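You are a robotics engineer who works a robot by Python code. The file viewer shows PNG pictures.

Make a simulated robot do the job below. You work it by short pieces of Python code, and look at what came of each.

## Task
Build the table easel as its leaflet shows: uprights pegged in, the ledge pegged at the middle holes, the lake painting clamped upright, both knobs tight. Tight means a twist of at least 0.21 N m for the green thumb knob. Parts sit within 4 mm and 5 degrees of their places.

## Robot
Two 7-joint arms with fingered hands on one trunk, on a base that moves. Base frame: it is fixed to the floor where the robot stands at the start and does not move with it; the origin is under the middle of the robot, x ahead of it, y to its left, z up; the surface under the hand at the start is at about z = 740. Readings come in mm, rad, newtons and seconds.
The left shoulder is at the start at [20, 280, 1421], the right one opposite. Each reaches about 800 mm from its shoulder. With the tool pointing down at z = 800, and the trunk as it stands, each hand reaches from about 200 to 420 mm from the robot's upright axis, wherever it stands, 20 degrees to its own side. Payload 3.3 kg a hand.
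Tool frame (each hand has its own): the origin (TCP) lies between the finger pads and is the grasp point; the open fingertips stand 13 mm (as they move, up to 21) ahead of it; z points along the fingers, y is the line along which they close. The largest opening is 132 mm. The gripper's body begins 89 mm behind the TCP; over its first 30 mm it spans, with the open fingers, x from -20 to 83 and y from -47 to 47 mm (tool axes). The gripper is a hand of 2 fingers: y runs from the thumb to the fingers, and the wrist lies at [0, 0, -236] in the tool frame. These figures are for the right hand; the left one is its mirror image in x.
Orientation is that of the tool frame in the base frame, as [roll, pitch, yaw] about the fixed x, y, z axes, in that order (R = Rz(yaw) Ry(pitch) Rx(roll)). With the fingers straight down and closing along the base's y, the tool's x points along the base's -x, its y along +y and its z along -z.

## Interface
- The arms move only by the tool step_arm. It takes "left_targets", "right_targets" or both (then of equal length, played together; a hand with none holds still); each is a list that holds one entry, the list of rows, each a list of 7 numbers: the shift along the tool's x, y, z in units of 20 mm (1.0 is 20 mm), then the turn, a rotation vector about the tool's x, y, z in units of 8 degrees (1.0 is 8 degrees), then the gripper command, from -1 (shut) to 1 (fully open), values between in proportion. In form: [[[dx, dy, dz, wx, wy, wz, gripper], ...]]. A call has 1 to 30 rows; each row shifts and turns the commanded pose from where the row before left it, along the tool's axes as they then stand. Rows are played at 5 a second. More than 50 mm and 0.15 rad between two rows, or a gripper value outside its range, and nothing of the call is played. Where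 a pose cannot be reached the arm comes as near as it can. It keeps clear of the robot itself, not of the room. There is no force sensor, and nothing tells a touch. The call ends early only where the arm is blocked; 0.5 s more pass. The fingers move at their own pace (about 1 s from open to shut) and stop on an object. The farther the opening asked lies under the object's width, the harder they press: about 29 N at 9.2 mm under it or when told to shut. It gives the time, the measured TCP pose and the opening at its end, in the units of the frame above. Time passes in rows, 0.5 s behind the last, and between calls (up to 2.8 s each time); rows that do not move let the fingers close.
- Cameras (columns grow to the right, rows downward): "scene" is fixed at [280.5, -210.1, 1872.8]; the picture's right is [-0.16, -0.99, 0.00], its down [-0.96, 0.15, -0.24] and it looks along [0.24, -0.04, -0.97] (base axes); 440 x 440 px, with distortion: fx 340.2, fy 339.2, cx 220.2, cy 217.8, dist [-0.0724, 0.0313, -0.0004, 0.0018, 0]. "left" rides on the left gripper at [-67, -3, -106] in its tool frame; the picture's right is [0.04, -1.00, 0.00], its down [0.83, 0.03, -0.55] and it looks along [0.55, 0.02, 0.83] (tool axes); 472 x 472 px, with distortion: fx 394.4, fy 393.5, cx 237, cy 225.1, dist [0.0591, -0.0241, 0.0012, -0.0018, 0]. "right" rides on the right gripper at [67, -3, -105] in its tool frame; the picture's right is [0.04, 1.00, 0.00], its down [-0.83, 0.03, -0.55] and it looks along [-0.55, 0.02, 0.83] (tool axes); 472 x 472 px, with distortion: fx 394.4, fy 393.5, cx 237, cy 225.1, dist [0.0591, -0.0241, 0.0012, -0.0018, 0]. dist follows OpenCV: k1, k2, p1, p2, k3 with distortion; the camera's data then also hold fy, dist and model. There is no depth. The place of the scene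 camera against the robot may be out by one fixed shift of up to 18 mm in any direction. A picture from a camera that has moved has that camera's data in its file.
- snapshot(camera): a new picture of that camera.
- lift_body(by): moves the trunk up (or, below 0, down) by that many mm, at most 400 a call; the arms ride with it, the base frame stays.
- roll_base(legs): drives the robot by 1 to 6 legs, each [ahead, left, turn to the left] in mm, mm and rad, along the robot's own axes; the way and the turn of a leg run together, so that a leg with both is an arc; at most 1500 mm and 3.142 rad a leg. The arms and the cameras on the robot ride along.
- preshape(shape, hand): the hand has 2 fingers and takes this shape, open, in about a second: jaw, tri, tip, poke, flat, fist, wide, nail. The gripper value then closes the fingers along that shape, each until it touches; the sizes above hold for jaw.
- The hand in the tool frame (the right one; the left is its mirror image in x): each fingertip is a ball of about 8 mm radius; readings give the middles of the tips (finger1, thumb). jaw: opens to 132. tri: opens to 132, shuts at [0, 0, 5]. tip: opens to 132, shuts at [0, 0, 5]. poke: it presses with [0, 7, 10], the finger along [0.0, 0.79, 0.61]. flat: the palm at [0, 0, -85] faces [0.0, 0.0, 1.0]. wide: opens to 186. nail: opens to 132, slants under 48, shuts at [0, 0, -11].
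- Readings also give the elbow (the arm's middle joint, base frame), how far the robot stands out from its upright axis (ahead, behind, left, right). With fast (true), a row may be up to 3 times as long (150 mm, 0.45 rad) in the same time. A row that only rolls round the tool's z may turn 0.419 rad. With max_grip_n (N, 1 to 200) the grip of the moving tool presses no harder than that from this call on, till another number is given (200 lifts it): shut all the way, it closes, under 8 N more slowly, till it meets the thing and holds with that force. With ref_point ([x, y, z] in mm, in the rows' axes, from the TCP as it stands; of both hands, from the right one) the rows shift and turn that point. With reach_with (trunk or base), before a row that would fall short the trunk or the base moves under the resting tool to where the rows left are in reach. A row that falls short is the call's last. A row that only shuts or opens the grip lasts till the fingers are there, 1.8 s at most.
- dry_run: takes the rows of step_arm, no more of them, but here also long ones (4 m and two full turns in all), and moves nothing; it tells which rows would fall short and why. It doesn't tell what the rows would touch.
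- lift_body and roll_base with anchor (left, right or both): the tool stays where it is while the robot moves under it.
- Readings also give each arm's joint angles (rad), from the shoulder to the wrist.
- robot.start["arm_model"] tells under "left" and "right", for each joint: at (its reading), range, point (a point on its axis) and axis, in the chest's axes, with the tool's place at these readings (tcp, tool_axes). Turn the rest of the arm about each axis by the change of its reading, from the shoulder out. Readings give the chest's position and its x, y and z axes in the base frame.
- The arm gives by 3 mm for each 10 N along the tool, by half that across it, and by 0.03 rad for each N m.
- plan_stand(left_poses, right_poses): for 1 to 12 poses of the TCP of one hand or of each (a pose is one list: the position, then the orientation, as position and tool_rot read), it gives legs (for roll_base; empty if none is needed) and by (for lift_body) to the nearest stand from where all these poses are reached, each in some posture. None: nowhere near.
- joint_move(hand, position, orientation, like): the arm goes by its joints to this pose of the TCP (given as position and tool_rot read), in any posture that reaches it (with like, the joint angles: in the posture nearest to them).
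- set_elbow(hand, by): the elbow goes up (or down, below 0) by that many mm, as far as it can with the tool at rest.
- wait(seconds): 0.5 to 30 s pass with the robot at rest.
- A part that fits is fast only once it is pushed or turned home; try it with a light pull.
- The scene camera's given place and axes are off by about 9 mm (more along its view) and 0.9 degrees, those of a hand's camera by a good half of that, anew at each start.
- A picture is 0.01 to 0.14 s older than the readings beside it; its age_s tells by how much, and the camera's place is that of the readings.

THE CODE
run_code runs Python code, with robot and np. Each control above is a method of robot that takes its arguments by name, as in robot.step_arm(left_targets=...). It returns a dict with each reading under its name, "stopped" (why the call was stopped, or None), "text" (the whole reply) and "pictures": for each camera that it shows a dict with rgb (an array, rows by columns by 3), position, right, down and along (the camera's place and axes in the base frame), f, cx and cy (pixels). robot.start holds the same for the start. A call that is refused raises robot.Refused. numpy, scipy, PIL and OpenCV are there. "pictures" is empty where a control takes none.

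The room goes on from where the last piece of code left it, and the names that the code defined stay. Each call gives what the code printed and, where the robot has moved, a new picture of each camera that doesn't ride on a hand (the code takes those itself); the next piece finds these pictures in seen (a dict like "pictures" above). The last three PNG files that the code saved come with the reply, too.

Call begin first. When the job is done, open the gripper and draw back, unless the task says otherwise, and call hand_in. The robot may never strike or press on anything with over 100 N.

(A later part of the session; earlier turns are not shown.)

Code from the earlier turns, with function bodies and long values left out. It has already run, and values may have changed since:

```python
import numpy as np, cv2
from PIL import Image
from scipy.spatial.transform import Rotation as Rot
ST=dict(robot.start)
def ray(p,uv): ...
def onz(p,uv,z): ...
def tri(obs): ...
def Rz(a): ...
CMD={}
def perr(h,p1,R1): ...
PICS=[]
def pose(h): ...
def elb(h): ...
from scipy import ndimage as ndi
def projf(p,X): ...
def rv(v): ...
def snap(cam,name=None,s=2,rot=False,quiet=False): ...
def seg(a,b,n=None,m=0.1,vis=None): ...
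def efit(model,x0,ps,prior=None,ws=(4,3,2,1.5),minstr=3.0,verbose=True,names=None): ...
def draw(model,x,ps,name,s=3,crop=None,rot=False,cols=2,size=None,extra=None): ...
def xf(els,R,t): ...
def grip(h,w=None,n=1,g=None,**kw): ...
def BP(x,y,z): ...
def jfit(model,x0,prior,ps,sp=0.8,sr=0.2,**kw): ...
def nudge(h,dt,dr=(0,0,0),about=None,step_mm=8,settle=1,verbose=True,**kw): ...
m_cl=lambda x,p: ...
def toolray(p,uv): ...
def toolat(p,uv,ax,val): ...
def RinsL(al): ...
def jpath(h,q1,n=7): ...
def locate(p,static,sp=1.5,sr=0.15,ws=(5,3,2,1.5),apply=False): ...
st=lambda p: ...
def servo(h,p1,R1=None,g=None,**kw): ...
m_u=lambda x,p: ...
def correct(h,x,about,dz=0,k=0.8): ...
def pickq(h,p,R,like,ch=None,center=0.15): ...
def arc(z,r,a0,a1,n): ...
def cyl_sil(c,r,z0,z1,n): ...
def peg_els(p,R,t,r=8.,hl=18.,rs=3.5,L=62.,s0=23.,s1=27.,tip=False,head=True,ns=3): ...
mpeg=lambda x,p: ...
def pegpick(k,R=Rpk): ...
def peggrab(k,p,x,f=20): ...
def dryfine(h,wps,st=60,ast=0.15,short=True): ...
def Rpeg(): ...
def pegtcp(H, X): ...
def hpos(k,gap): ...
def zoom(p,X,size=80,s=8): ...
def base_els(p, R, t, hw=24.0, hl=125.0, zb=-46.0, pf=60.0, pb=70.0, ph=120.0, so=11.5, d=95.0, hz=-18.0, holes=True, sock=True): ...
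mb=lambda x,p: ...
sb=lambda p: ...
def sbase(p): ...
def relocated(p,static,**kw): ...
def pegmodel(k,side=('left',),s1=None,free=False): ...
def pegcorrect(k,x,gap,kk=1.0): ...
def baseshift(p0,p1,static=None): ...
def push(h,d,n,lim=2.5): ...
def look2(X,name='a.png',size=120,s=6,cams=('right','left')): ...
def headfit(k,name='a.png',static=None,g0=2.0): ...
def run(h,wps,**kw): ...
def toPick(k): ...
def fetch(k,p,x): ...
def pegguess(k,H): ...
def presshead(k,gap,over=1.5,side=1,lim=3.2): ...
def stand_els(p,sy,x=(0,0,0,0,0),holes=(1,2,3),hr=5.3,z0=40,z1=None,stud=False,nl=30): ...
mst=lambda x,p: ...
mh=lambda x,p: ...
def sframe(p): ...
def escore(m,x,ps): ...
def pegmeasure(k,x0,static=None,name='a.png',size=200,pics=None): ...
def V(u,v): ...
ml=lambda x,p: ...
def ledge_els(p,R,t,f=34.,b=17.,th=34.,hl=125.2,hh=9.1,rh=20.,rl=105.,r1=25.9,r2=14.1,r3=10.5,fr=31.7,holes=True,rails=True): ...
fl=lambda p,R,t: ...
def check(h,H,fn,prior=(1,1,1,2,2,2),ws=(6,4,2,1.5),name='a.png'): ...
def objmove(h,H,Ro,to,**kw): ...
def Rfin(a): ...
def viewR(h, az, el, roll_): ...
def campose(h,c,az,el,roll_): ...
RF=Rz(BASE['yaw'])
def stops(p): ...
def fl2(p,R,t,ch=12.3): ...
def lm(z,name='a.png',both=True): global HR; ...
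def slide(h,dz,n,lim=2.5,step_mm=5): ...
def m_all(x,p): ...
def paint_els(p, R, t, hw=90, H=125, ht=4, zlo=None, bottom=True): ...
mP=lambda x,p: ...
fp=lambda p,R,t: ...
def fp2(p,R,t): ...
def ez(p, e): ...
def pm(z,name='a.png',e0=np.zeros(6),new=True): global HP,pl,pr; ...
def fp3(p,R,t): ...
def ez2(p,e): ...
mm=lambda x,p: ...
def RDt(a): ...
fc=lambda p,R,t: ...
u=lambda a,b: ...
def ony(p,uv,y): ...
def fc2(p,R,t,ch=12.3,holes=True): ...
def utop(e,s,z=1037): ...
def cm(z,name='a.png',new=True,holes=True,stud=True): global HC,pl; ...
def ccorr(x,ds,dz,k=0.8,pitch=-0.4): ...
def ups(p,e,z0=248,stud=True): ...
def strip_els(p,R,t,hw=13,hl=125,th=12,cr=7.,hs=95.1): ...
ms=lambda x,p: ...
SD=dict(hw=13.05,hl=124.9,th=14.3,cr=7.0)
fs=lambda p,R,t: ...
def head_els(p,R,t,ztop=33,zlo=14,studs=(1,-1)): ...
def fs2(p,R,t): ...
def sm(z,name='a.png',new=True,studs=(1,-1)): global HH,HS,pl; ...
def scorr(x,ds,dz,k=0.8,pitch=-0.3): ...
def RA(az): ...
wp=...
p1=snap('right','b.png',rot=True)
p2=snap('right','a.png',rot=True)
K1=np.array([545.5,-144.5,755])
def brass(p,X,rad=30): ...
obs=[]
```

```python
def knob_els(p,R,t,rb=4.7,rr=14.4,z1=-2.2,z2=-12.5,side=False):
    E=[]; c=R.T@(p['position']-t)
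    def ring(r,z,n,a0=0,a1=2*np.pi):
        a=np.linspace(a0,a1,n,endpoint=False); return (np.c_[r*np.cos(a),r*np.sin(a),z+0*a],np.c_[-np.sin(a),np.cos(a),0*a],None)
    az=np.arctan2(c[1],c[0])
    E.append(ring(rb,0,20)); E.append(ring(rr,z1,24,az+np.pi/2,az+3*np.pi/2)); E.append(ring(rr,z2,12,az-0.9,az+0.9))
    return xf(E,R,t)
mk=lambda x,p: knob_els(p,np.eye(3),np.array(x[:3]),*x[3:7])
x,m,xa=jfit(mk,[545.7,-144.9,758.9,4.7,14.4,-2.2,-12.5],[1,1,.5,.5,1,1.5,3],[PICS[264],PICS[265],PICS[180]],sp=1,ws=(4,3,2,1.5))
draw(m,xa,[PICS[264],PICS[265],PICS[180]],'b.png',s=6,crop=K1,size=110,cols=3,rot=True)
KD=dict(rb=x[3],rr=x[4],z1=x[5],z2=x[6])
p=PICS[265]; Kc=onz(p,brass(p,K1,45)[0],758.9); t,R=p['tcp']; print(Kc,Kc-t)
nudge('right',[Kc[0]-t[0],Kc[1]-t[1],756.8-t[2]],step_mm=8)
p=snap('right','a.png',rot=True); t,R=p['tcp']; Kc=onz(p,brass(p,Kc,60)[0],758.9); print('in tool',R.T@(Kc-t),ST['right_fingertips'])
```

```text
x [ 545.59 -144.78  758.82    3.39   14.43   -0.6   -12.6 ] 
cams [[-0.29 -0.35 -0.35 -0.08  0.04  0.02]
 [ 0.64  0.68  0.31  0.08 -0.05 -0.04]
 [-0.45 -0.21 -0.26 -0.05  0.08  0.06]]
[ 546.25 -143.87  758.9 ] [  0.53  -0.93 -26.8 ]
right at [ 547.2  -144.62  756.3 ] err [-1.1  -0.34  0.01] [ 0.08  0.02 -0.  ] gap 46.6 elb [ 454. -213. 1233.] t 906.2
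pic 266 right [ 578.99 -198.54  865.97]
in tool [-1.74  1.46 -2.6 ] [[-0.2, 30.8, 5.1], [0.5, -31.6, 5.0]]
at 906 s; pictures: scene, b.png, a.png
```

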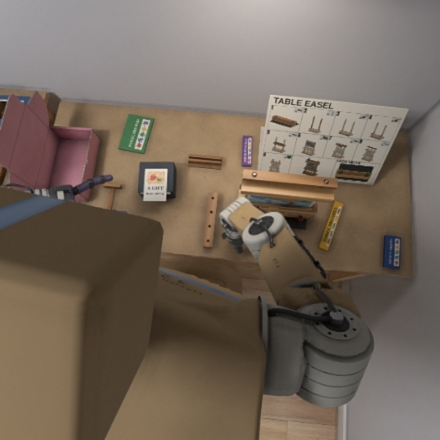

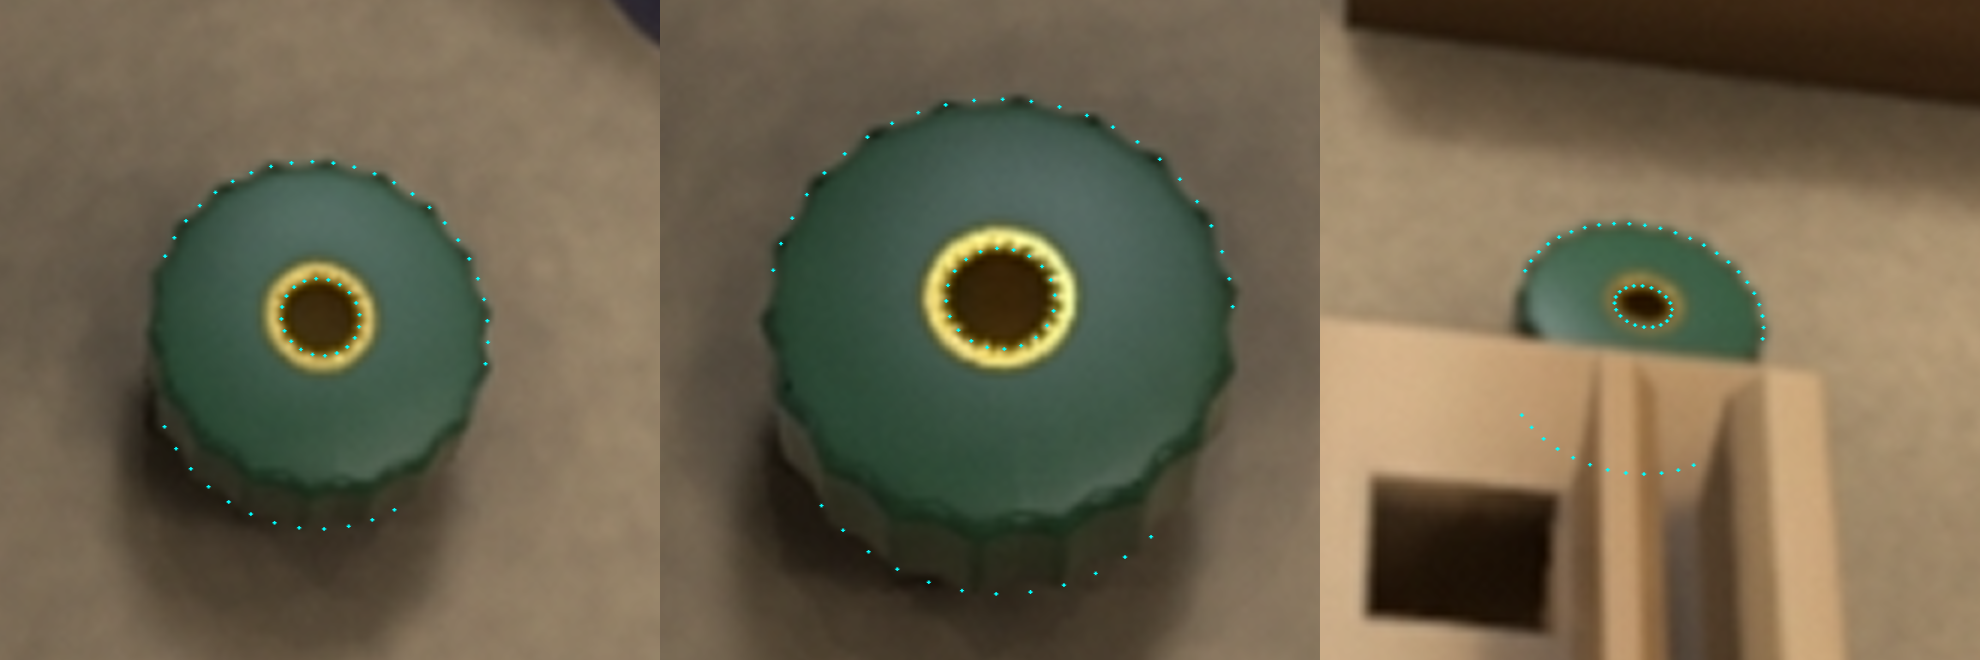

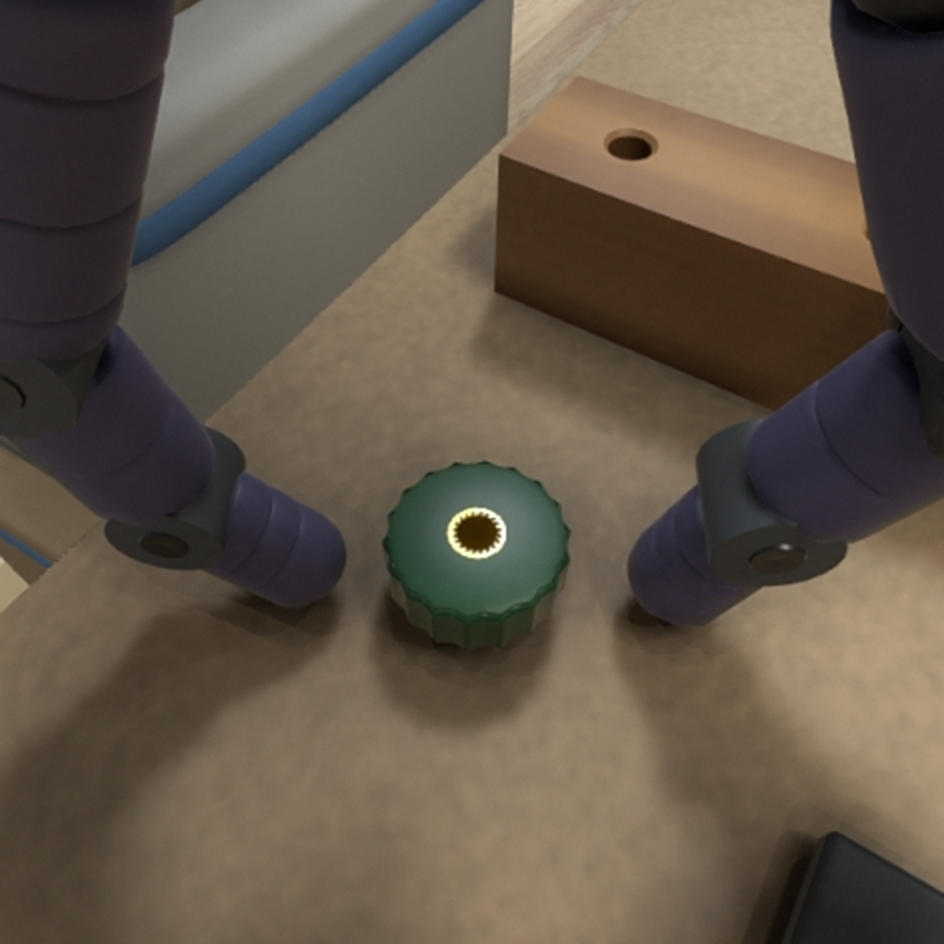

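```python
KD=dict(rb=4.75,rr=14.43,z1=-0.8,z2=-12.6)
def kin(p,x0=(0,0,-2),tilt=0.3,show=None):
    # knob (top centre) in the tool frame, from the hand's own picture
    t,R=p['tcp']; x0=np.array(x0,float)
    r=brass(p,t+R@x0,55)
    if r is not None:
        o,d=ray(p,r[0]); ot=R.T@(o-t); dt=R.T@d; x0=ot+dt*(x0[2]-ot[2])/dt[2]
    Rf=np.diag([1.,-1,-1])
    m=lambda x,p: knob_els(p,R@rv(np.radians([x[3],x[4],0]))@Rf,t+R@x[:3],**KD)
    x=efit(m,np.r_[x0,0,0],[p],prior=[2,2,2,tilt,tilt],ws=(2.5,2,1.5),verbose=False)
    if show: draw(m,x,[p],show,s=5,crop=t,size=170,cols=1,rot=True)
    return x
x=kin(p); print(x)
R=CMD['right'][1]
nudge('right',R@np.array([x[0],x[1],0])*0.9,step_mm=3)
p=snap('right',quiet=True); x=kin(p,show='b.png'); print(x)
if np.hypot(x[0],x[1])>0.8:
    nudge('right',R@np.array([x[0],x[1],0])*0.8,step_mm=3)
    p=snap('right',quiet=True); x=kin(p,show='b.png'); print(x)
grip('right',34,n=2,max_grip_n=15)
grip('right',g=-1,n=3,max_grip_n=15)
p=snap('right',quiet=True); x=kin(p,tilt=2); print(x)
nudge('right',[0,0,30],step_mm=8)
p=snap('right',quiet=True); x=kin(p,tilt=2,show='a.png'); print(x)
```

```text
[-2.22  1.42 -1.99 -0.12  0.01]
right at [ 544.44 -143.59  756.7 ] err [-0.45 -0.28 -0.39] [ 0.03 -0.01  0.05] gap 46.6 elb [ 456. -216. 1229.] t 906.7
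[ 0.02 -0.61 -1.82 -0.01  0.17]
right gap 33.2 [[-0.8, 24.6, 5.2], [0.4, -26.1, 4.4]] pos [ 544.27 -143.74  756.7 ]
right gap 24.8 [[0.6, 20.6, 5.4], [-0.3, -19.4, 4.6]] pos [ 544.27 -143.74  756.7 ]
[-0.32  1.38 -2.25  0.69  0.31]
right at [ 544.47 -145.65  785.9 ] err [-0.48  1.78  0.41] [0.09 0.1  0.11] gap 24.8 elb [ 479. -259. 1246.] t 910.7
[-0.77  1.4  -1.46  0.81 -0.45]
at 911 s; pictures: scene, b.png, a.png
```

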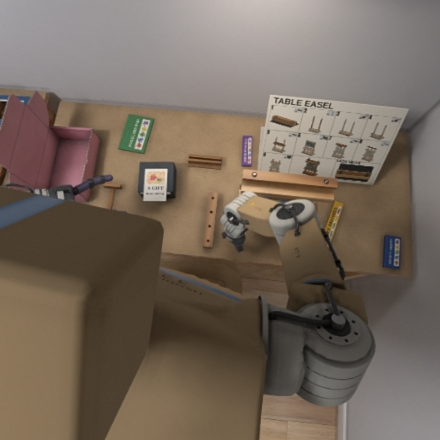

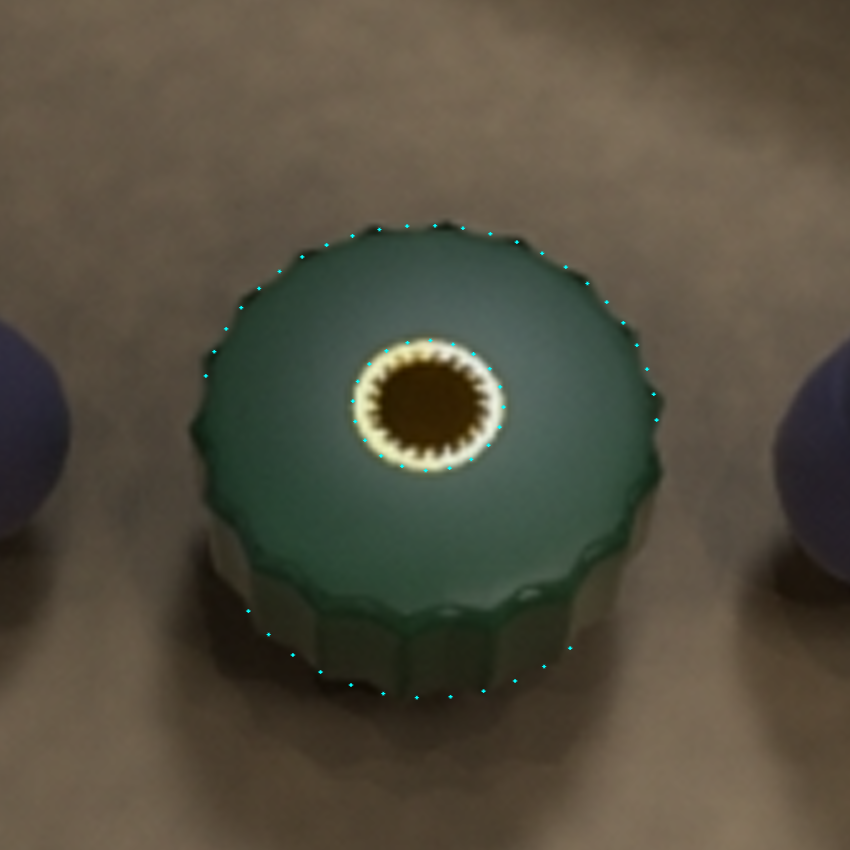

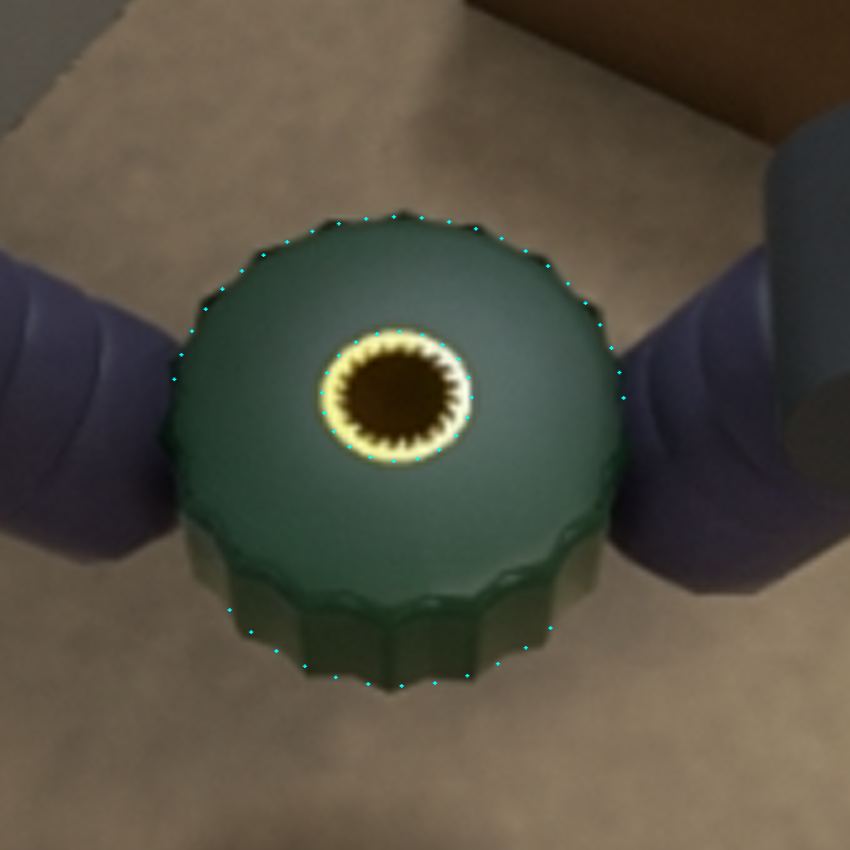

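```python
SL=np.array([668.5,-179.0,1060.])
wp=[([535,-170,900],RA(300)),([540,-190,1110],RA(300)),(SL+[0,0,55],RA(300))]
print(dryfine('right',wp,st=40))
run('right',wp,step_mm=30,settle=1)
pp,RR=campose('left',[525,0,1075],-51,-2,160); print(pp,pp-236*RR[:,2])
run('left',[(pp,RR)],settle=1)
pl=snap('left','a.png',rot=True); pr=snap('right','b.png',rot=True)
print(kin(pr,tilt=2))
```

```text
[3, 9, 13] every row is in reach
right at [ 667.26 -180.95 1115.9 ] err [ 1.24  1.95 -0.9 ] [-0.07  0.    0.03] gap 24.7 elb [ 556. -339. 1485.] t 916.4
[1.695, 0.384, -1.963, 1.602, -1.22, 0.101, -0.876]
[ 602.7   -98.25 1068.29] [ 516.33   79.25 1197.65]
left at [ 601.82  -98.85 1069.  ] err [ 0.88  0.6  -0.71] [ 0.05 -0.07  0.2 ] gap 132.1 elb [ 380.  311. 1190.] t 918.4
[0.304, 0.106, -0.962, 1.655, -0.41, -0.654, -0.693]
pic 270 left [ 528.25    0.57 1080.93]
pic 271 right [ 698.62 -236.12 1224.25]
[-0.57  1.   -2.07  0.25 -0.41]
at 918 s; pictures: scene, a.png, b.png
```

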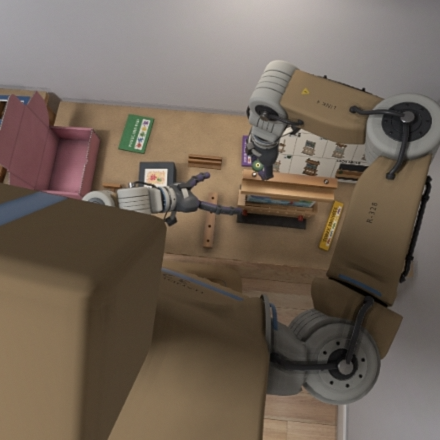

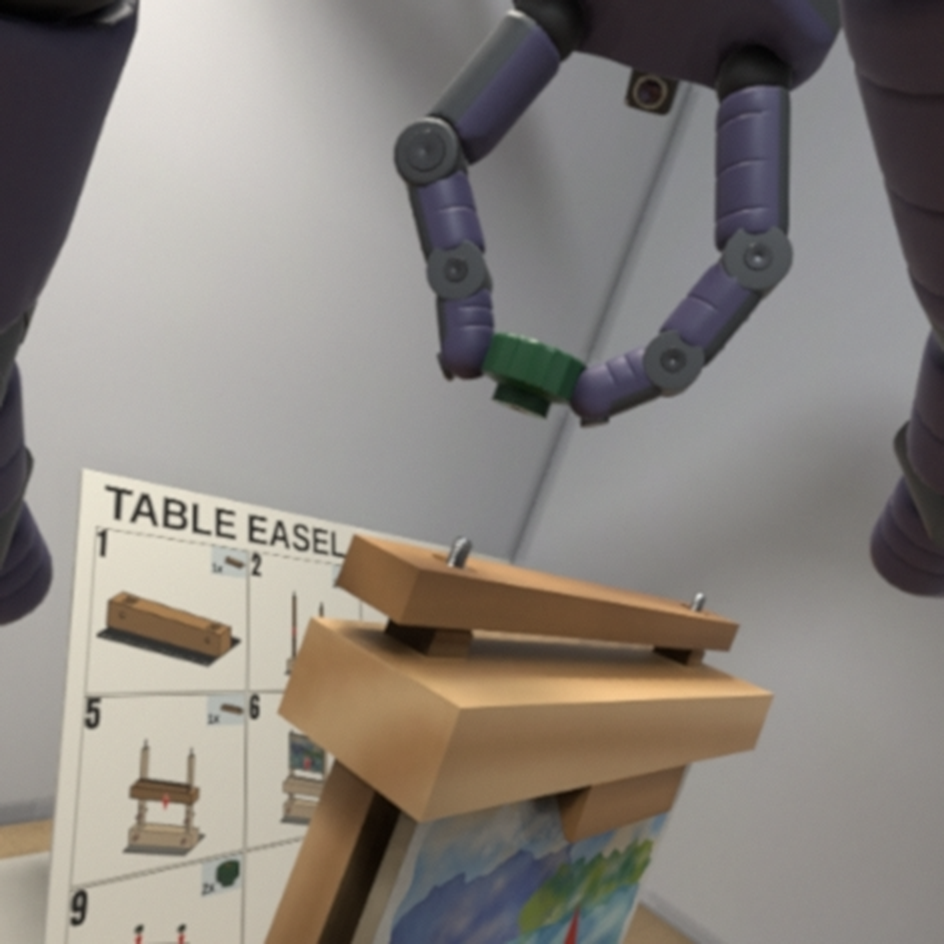

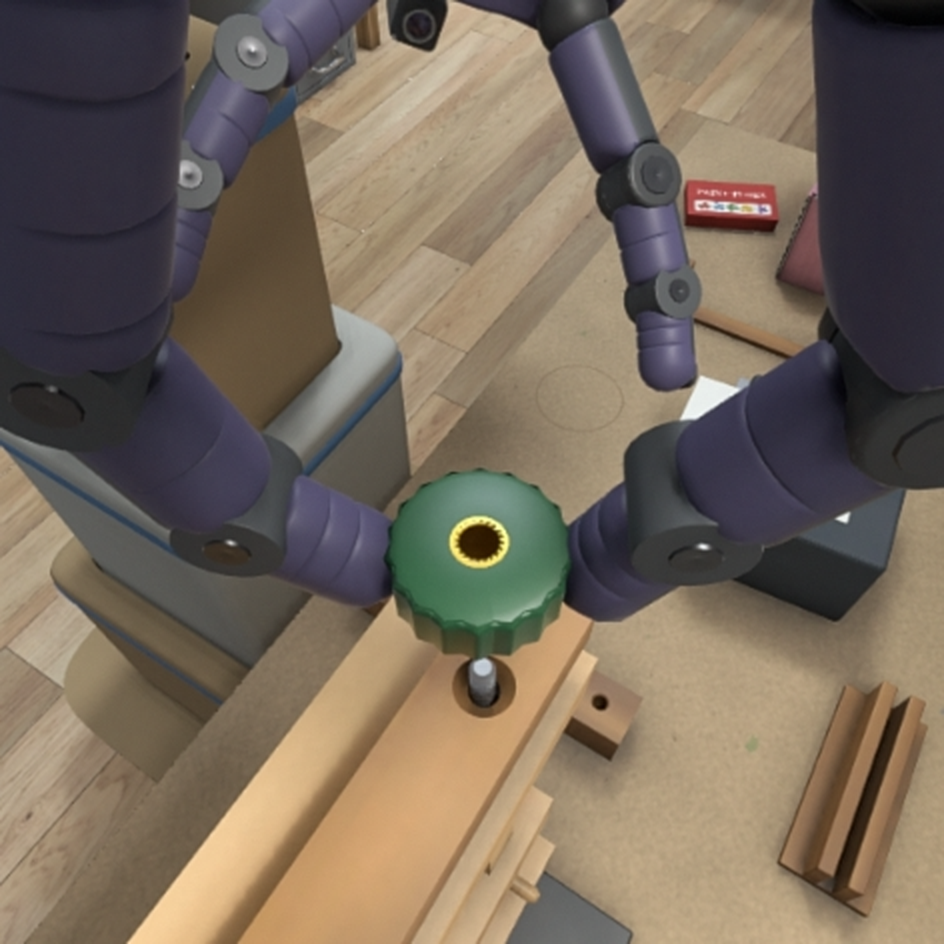

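```python
def ring(r,z,n,a0=0,a1=2*np.pi):
    a=np.linspace(a0,a1,n,endpoint=False)+(a1-a0)/n/2; return (np.c_[r*np.cos(a),r*np.sin(a),z+0*a],np.c_[-np.sin(a),np.cos(a),0*a],None)
KB=dict(r=8.0,z=-18.7)
def knob2(p,R,t,rbo=None,zb=None):
    if p['cam']==p.get('holder','right'): return knob_els(p,R,t,**KD)
    rbo=KB['r'] if rbo is None else rbo; zb=KB['z'] if zb is None else zb
    c=R.T@(p['position']-t); az=np.arctan2(c[1],c[0]); E=cyl_sil(c,rbo,zb+1,-14.2,5)
    E.append(ring(rbo,zb,10,az+np.pi-1.2,az+np.pi+1.2) if c[2]<zb else ring(rbo,zb,10,az-1.2,az+1.2))
    E.append(ring(14.4,-0.8,12,az-1.0,az+1.0) if c[2]<0 else ring(14.4,-0.8,12,az+np.pi-1.0,az+np.pi+1.0))
    return xf(E,R,t)
def strip3(p,R,t,s,sx=0,sy=0,zt=9.0,stud=True,hole=True):
    hw,hl,th=SD['hw'],SD['hl'],SD['th']; c=R.T@(p['position']-t); y0=s*95.1
    if p['cam']=='left':
        E=[seg([-hw,hl,0],[hw,hl,0],5),seg([-hw,hl,-th],[hw,hl,-th],5),seg([-hw,hl,-th],[-hw,hl,0],3),seg([hw,hl,-th],[hw,hl,0],3),seg([-hw,-hl,-th],[-hw,-hl,0],3),
           seg([-hw,hl,0],[-hw,-hl,0],24),seg([-hw,70,-th],[-hw,-70,-th],14),seg([hw,75,0],[hw,-70,0],12)]
    else:
        E=[seg([sg*hw,y0-70,0],[sg*hw,y0-18,0],10) for sg in(-1,1)] if s>0 else [seg([sg*hw,y0+70,0],[sg*hw,y0+18,0],10) for sg in(-1,1)]
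        if hole:
            az=np.arctan2(c[1]-y0,c[0]); e=ring(7,0,12,az-2,az+2); E.append((e[0]+[0,y0,0],e[1],None))
    if stud:
        o=np.array([sx,y0+sy,0]); F=cyl_sil(c-o,2.8,1.5,zt-2,5); az=np.arctan2(c[1]-y0,c[0])
        if p['cam']=='left': F.append(seg(Rz(np.degrees(az))@[0,-1,zt],Rz(np.degrees(az))@[0,1,zt],3))
        E+=[(e[0]+o,e[1],e[2]) for e in F]
    return xf(E,R,t)
SX=np.array([-2,-2,0,0,0,0,0,0,9.0])
def km(s,new=True,name='a.png',stud=(True,True),hole=True,free=False):
    global pl,pr,SX,xk
    if new: pl=snap('left',quiet=True); pr=snap('right',quiet=True)
    xk=kin(pr,tilt=1.5); t,R=pr['tcp']; k0=t+R@xk[:3]; ts=BP(0,0,1051.4)
    tl=np.degrees(Rot.from_matrix(R@rv(np.radians([xk[3],xk[4],0]))@R.T).as_rotvec()); tz=np.degrees(np.cross([0,0,1],-R[:,2]))
    def mm(x,p):
        E=knob2(p,rv(np.radians([x[3],x[4],0])),k0+x[:3],*( (x[14],x[15]) if free else ()))
        return E+strip3(p,rv(np.radians(x[8:11]))@RF,ts+x[5:8],s,x[11],x[12],x[13],stud=stud[p['cam']=='right'],hole=hole)
    x0=np.r_[0,0,0,tl[:2]+tz[:2],SX,KB['r'],KB['z']]
    x,m,xa=jfit(mm,x0,[.7,.7,.7,1.5,1.5,2,2,1,.2,.8,.3,.4,.4,.7,1,1],[pl,pr],sp=1.2,sr=.15,ws=(5,3,2,1.5),verbose=False)
    Rs=rv(np.radians(x[8:11]))@RF; tip=ts+x[5:8]+Rs@[x[11],s*95.1+x[12],x[13]]; Rk=rv(np.radians([x[3],x[4],0])); bot=k0+x[:3]+Rk@[0,0,KB['z']]
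    draw(m,xa,[pl,pr],name,s=6,crop=(tip+bot)/2,size=150,rot=True)
    print('knob in tool',xk,'\nx',x,'\ncams',xa[16:],'\ntip',tip,'boss minus tip',bot-tip,'knob tilt',x[3:5])
    return x,bot-tip,tip
x,d,tip=km(1,new=False,free=True)
```

```text
knob in tool [-0.57  1.   -2.06  0.22 -0.39] 
x [ -0.29   0.25   0.34  -0.42   1.01  -3.73  -2.88  -0.18   0.1   -0.18   0.1    1.54   1.03   8.19   8.09 -16.79] 
cams [-1.74  0.82  0.66  0.04 -0.02  0.07  0.28 -0.4   0.07 -0.05 -0.01 -0.11] 
tip [ 668.24 -179.18 1059.58] boss minus tip [-3.03 -2.57 38.82] knob tilt [-0.42  1.01]
at 918 s; pictures: a.png
```

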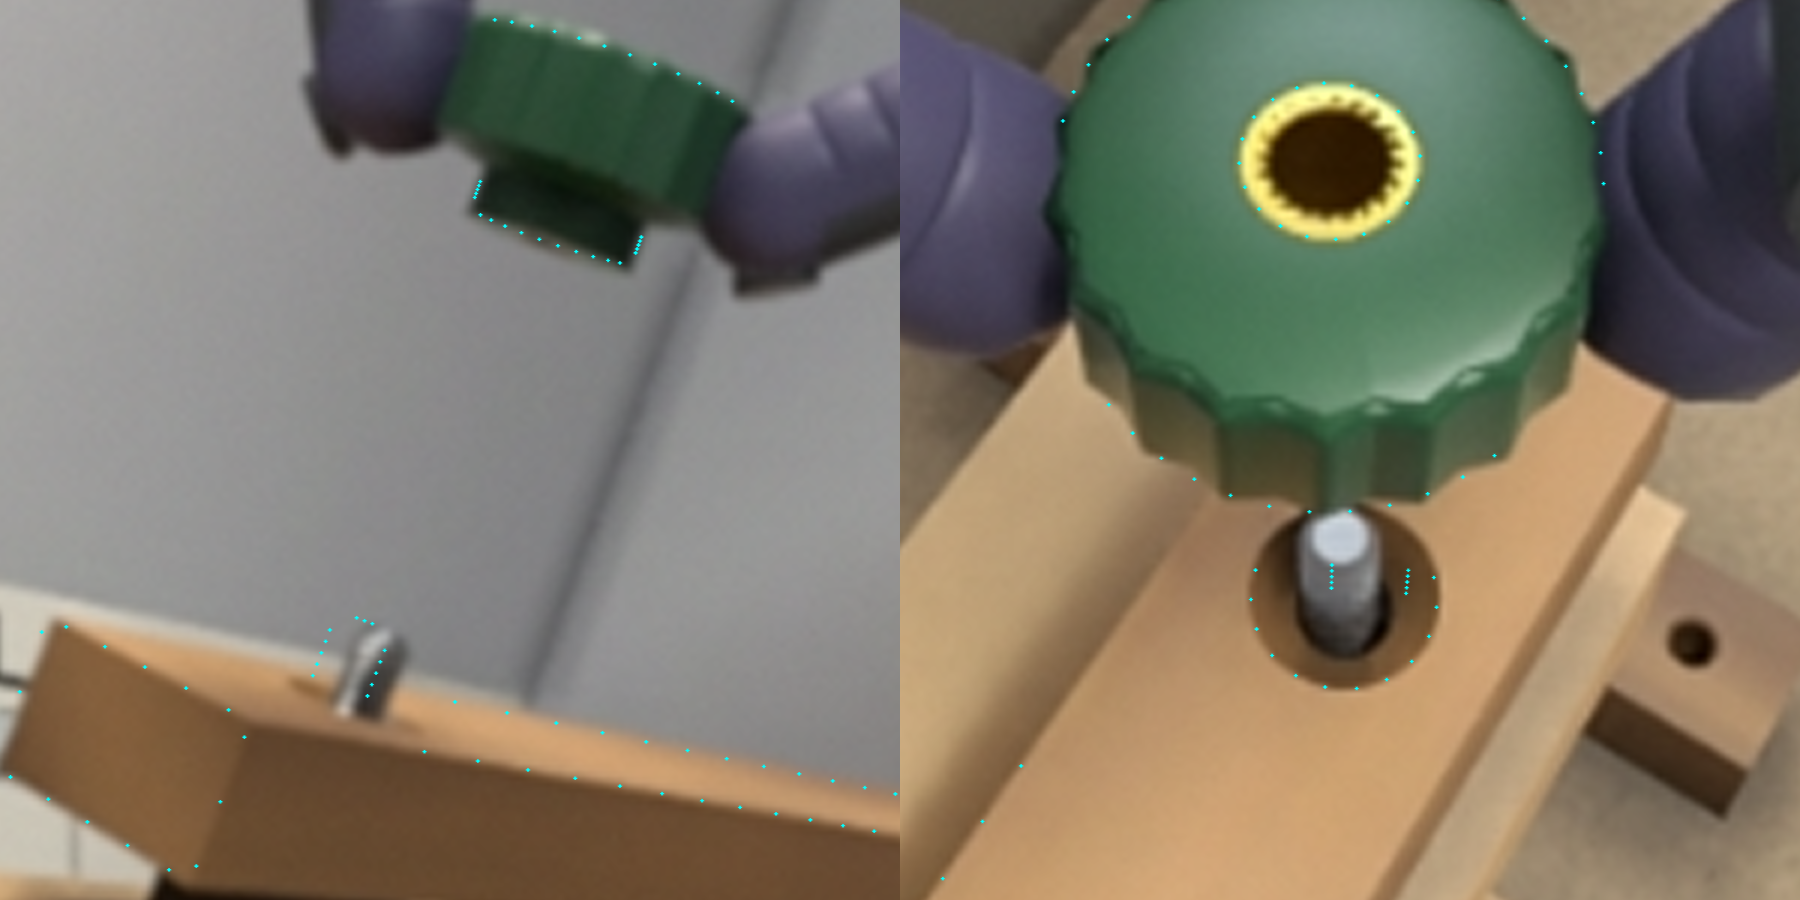

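```python
def km(s,new=True,name='a.png',stud=(True,True),hole=True,ws=(4,2,1.5)):
    global pl,pr,SX,xk
    if new: pl=snap('left',quiet=True); pr=snap('right',quiet=True)
    xk=kin(pr,tilt=1.5); t,R=pr['tcp']; k0=t+R@xk[:3]; ts=BP(0,0,1051.4)
    tl=np.degrees(Rot.from_matrix(R@rv(np.radians([xk[3],xk[4],0]))@R.T).as_rotvec()); tz=np.degrees(np.cross([0,0,1],-R[:,2]))
    def mk_(st):
        def mm(x,p):
            E=knob2(p,rv(np.radians([x[3],x[4],0])),k0+x[:3],8.1,x[14])
            return E+strip3(p,rv(np.radians(x[8:11]))@RF,ts+x[5:8],s,x[11],x[12],x[13],stud=st and stud[p['cam']=='right'],hole=hole)
        return mm
    x0=np.r_[0,0,0,tl[:2]+tz[:2],SX,-17.5]; pri=[.7,.7,.7,1.5,1.5,2,2,1,.2,.8,.3,.3,.3,.7,1]
    x,m,xa=jfit(mk_(False),x0,pri,[pl,pr],sp=1.2,sr=.15,ws=(6,4,2,1.5),verbose=False)
    if any(stud):
        n=len(x0); idx={pl['id']:0,pr['id']:1}; mm=mk_(True)
        def m(x,p):
            d=x[n+6*idx[p['id']]:n+6*idx[p['id']]+6]; R=rv(np.radians(d[3:])); c=p['position']
            return xf(mm(x[:n],p),R,c-R@c+d[:3])
        xa=efit(m,xa,[pl,pr],prior=np.r_[pri,np.tile([.8]*3+[.1]*3,2)],ws=(1.5,1.2),verbose=False); x=xa[:n]
    Rs=rv(np.radians(x[8:11]))@RF; tip=ts+x[5:8]+Rs@[x[11],s*95.1+x[12],x[13]]; Rk=rv(np.radians([x[3],x[4],0])); bot=k0+x[:3]+Rk@[0,0,-18.5]
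    draw(m,xa,[pl,pr],name,s=6,crop=(tip+bot)/2,size=150,rot=True)
    print('knob in tool',xk,'\nx',x,'\ncams',xa[15:],'\ntip',tip,'boss minus tip',bot-tip,'knob tilt',x[3:5])
    return x,bot-tip,tip
SX=np.array([-3.5,-2.5,0,0,0,0,0,0,8.5])
x,d,tip=km(1,new=False)
```

```text
knob in tool [-0.57  1.   -2.06  0.22 -0.39] 
x [ -0.51   0.34   0.33  -0.69   1.09  -3.96  -2.88  -0.05   0.12  -0.33   0.14  -0.23  -0.12   7.78 -16.66] 
cams [-1.88  1.13  0.65  0.04  0.    0.09  0.43 -0.54  0.16 -0.04 -0.05 -0.12] 
tip [ 666.15 -180.34 1059.33] boss minus tip [-1.19 -1.41 39.26] knob tilt [-0.69  1.09]
at 918 s; pictures: a.png
```

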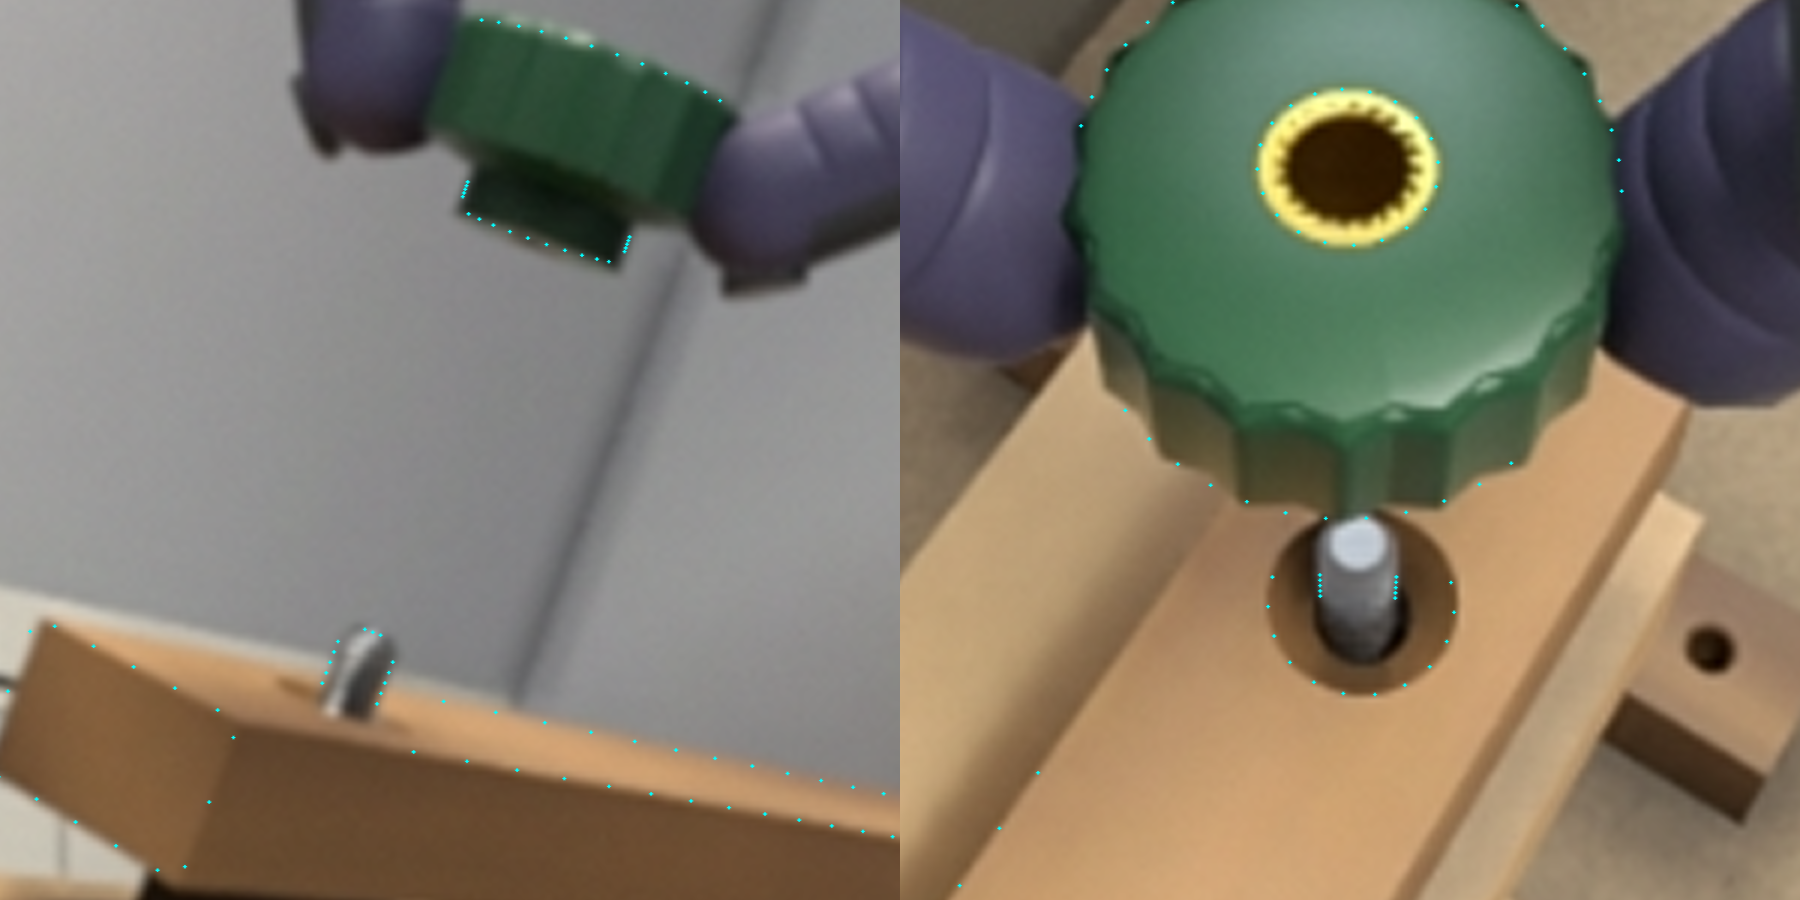

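```python
SX=x[5:14].copy()
nudge('right',[-0.9*d[0],-0.9*d[1],-35],step_mm=8)
x,d,tip=km(1,stud=(True,False),hole=False)
```

```text
right at [ 668.99 -177.71 1078.5 ] err [ 0.21 -0.61  1.77] [0.   0.03 0.13] gap 24.9 elb [ 561. -333. 1465.] t 920.5
knob in tool [-0.74  1.01 -1.77 -0.62 -0.59] 
x [ -0.47   0.02   0.92   0.27   0.86  -4.54  -1.69  -0.99   0.08  -0.43   0.16  -0.23  -0.14   7.83 -17.87] 
cams [-1.88  0.32  1.63  0.09 -0.1   0.09  0.51 -0.1  -0.2  -0.16  0.02 -0.18] 
tip [ 665.53 -179.17 1058.37] boss minus tip [1.46 1.71 4.32] knob tilt [0.27 0.86]
at 921 s; pictures: scene, a.png
```

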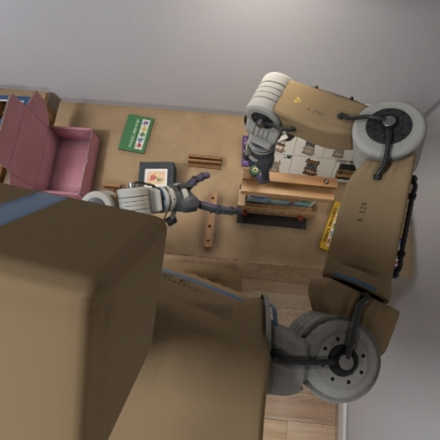

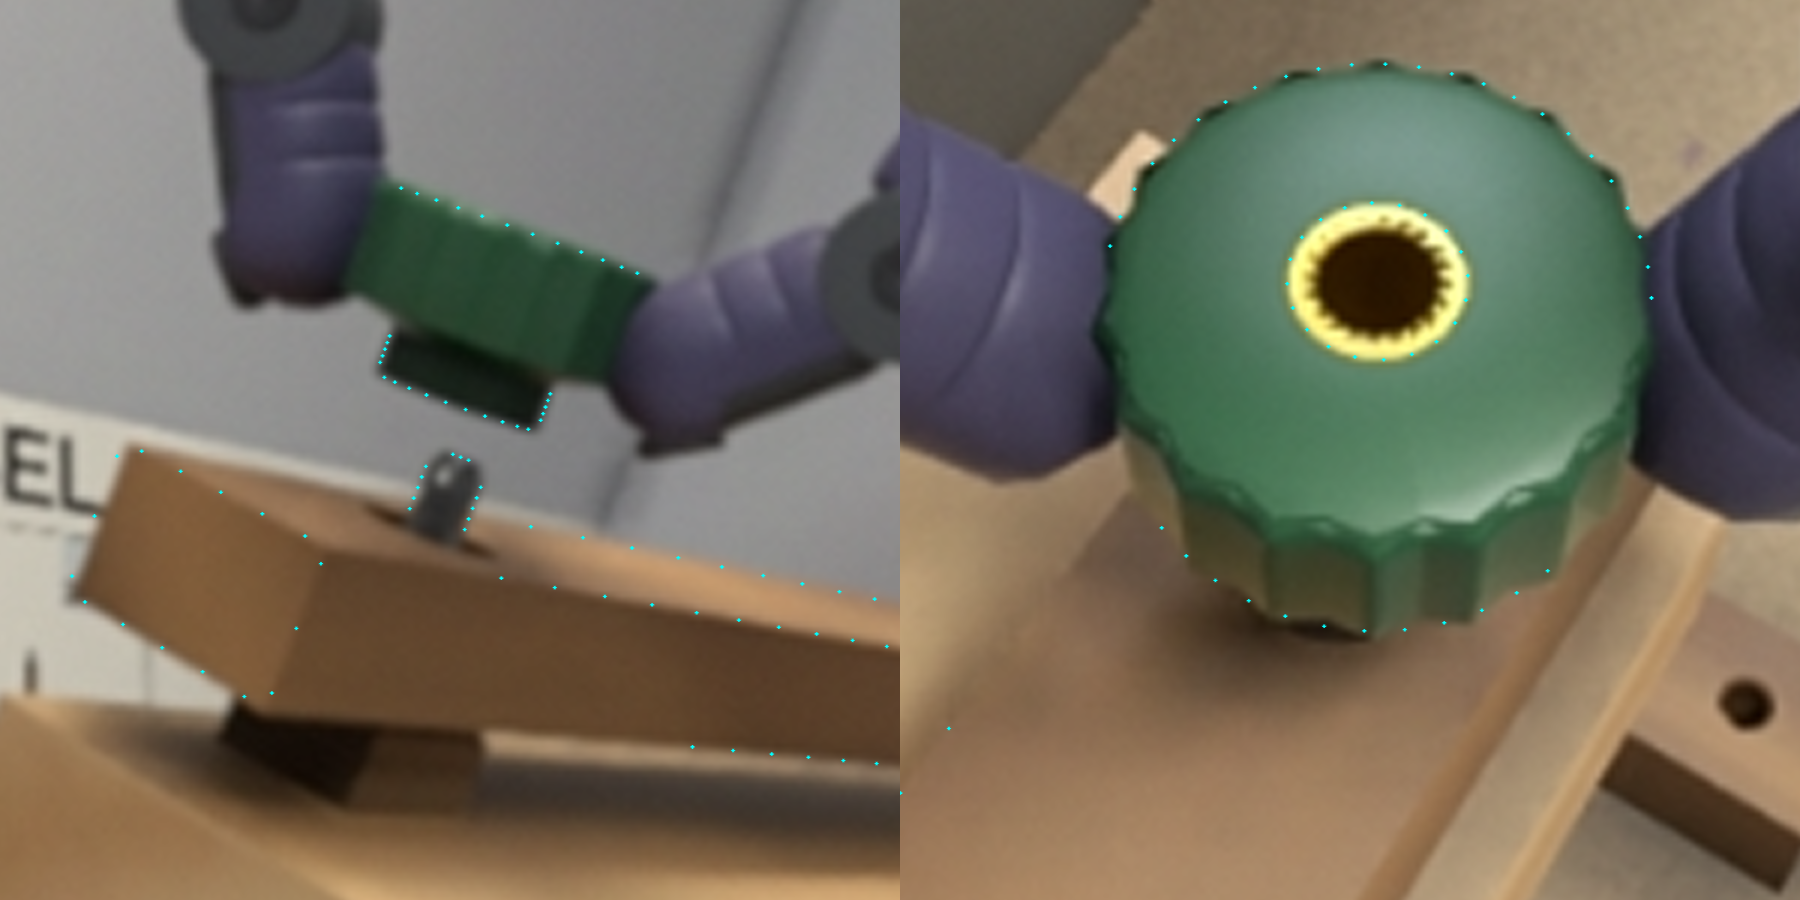

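```python
nudge('right',[-0.85*d[0],-0.85*d[1],-2.5],step_mm=3)
x,d,tip=km(1,stud=(True,False),hole=False)
if np.hypot(d[0],d[1])>0.7:
    nudge('right',[-0.8*d[0],-0.8*d[1],0],step_mm=3)
    x,d,tip=km(1,stud=(True,False),hole=False)
```

```text
right at [ 668.17 -180.09 1077.3 ] err [-0.22  0.32  0.47] [0.   0.03 0.13] gap 24.9 elb [ 560. -335. 1461.] t 921.2
knob in tool [-0.71  1.   -1.82 -0.34 -0.55] 
x [ -0.67   0.08   0.73   0.27   0.8   -3.88  -1.89  -0.63   0.08  -0.47   0.15  -0.22  -0.13   7.7  -17.91] 
cams [-2.39  0.43  1.38  0.09 -0.08  0.08  0.65 -0.11 -0.11 -0.16  0.01 -0.19] 
tip [ 666.21 -179.35 1058.59] boss minus tip [-0.19 -0.46  2.76] knob tilt [0.27 0.8 ]
at 921 s; pictures: scene, a.png
```

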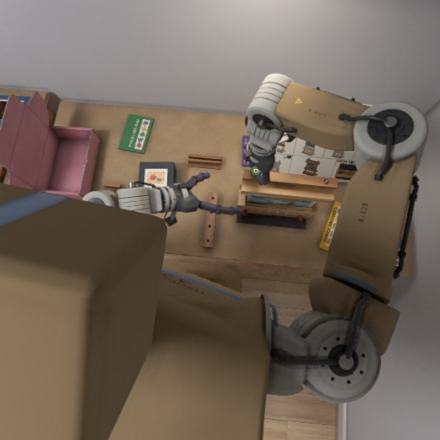

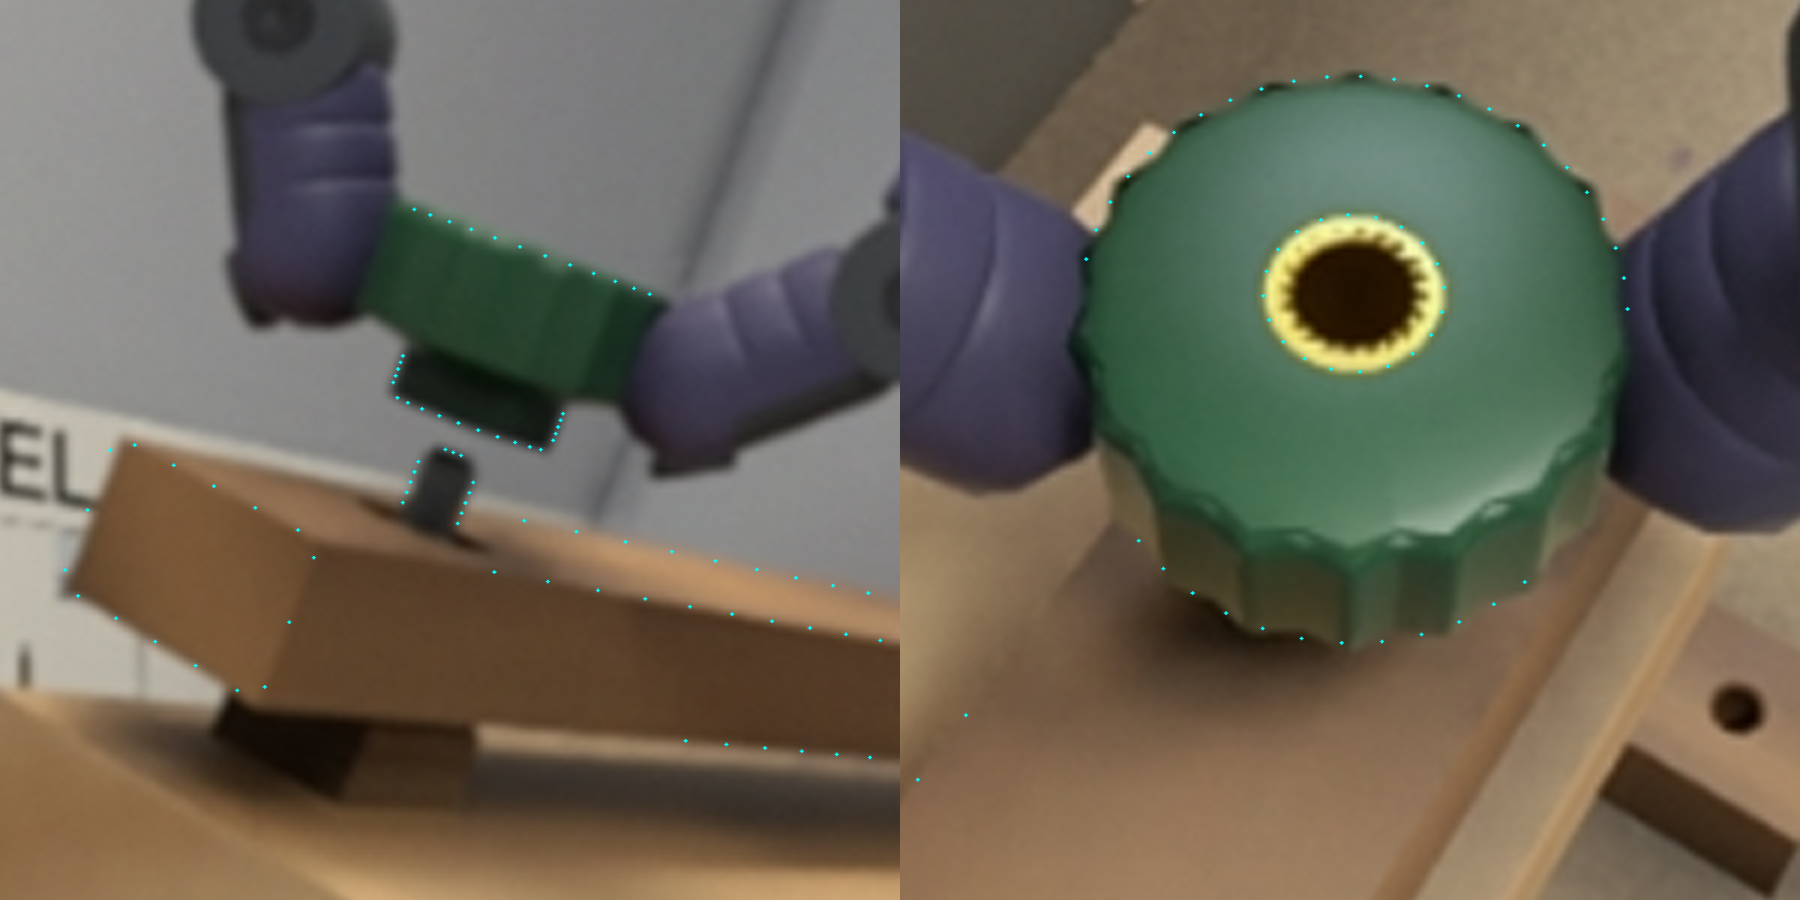

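```python
nudge('right',[0.1,0.3,-3],step_mm=2)
ims=[]
for i in range(4):
    nudge('right',[0,0,-1.2],step_mm=2,verbose=False); e=perr('right',*CMD['right'])[0]
    pl=snap('left',quiet=True); pr=snap('right',quiet=True); print(pose('right')[0],e,kin(pr,tilt=2))
    ims.append(zoom(pl,tip,80,6)[::-1,::-1])
    if e[2]<-1.5: break
Image.fromarray(np.hstack(ims)).save('b.png')
x,d,tip=km(1,new=False,stud=(False,False),hole=False)
```

```text
right at [ 668.28 -180.89 1075.  ] err [-0.23  1.42 -0.23] [0.   0.03 0.13] gap 24.9 elb [ 563. -333. 1463.] t 922.1
[ 668.57 -180.82 1074.9 ] [-0.52  1.35 -1.33] [-0.38  0.96 -2.37 -0.54 -1.12]
[ 668.02 -177.96 1073.7 ] [ 0.03 -1.51 -1.33] [-0.5   0.69 -1.91  0.55 -1.1 ]
[ 669.42 -178.94 1072.8 ] [-1.36 -0.53 -1.63] [ 1.12  0.37 -3.33  0.23 -5.69]
knob in tool [ 1.16  0.37 -3.43  0.11 -5.09] 
x [ -0.78  -0.14   0.67   4.78   3.56  -3.21  -0.44  -0.56   0.11  -0.54   0.26  -0.23  -0.12   7.78 -18.81] 
cams [-2.7   0.26  1.01  0.05 -0.05 -0.    0.64  0.19  0.24 -0.07  0.   -0.1 ] 
tip [ 666.69 -177.9  1058.8 ] boss minus tip [ 1.05 -0.83 -0.29] knob tilt [4.78 3.56]
at 924 s; pictures: scene, b.png, a.png
```

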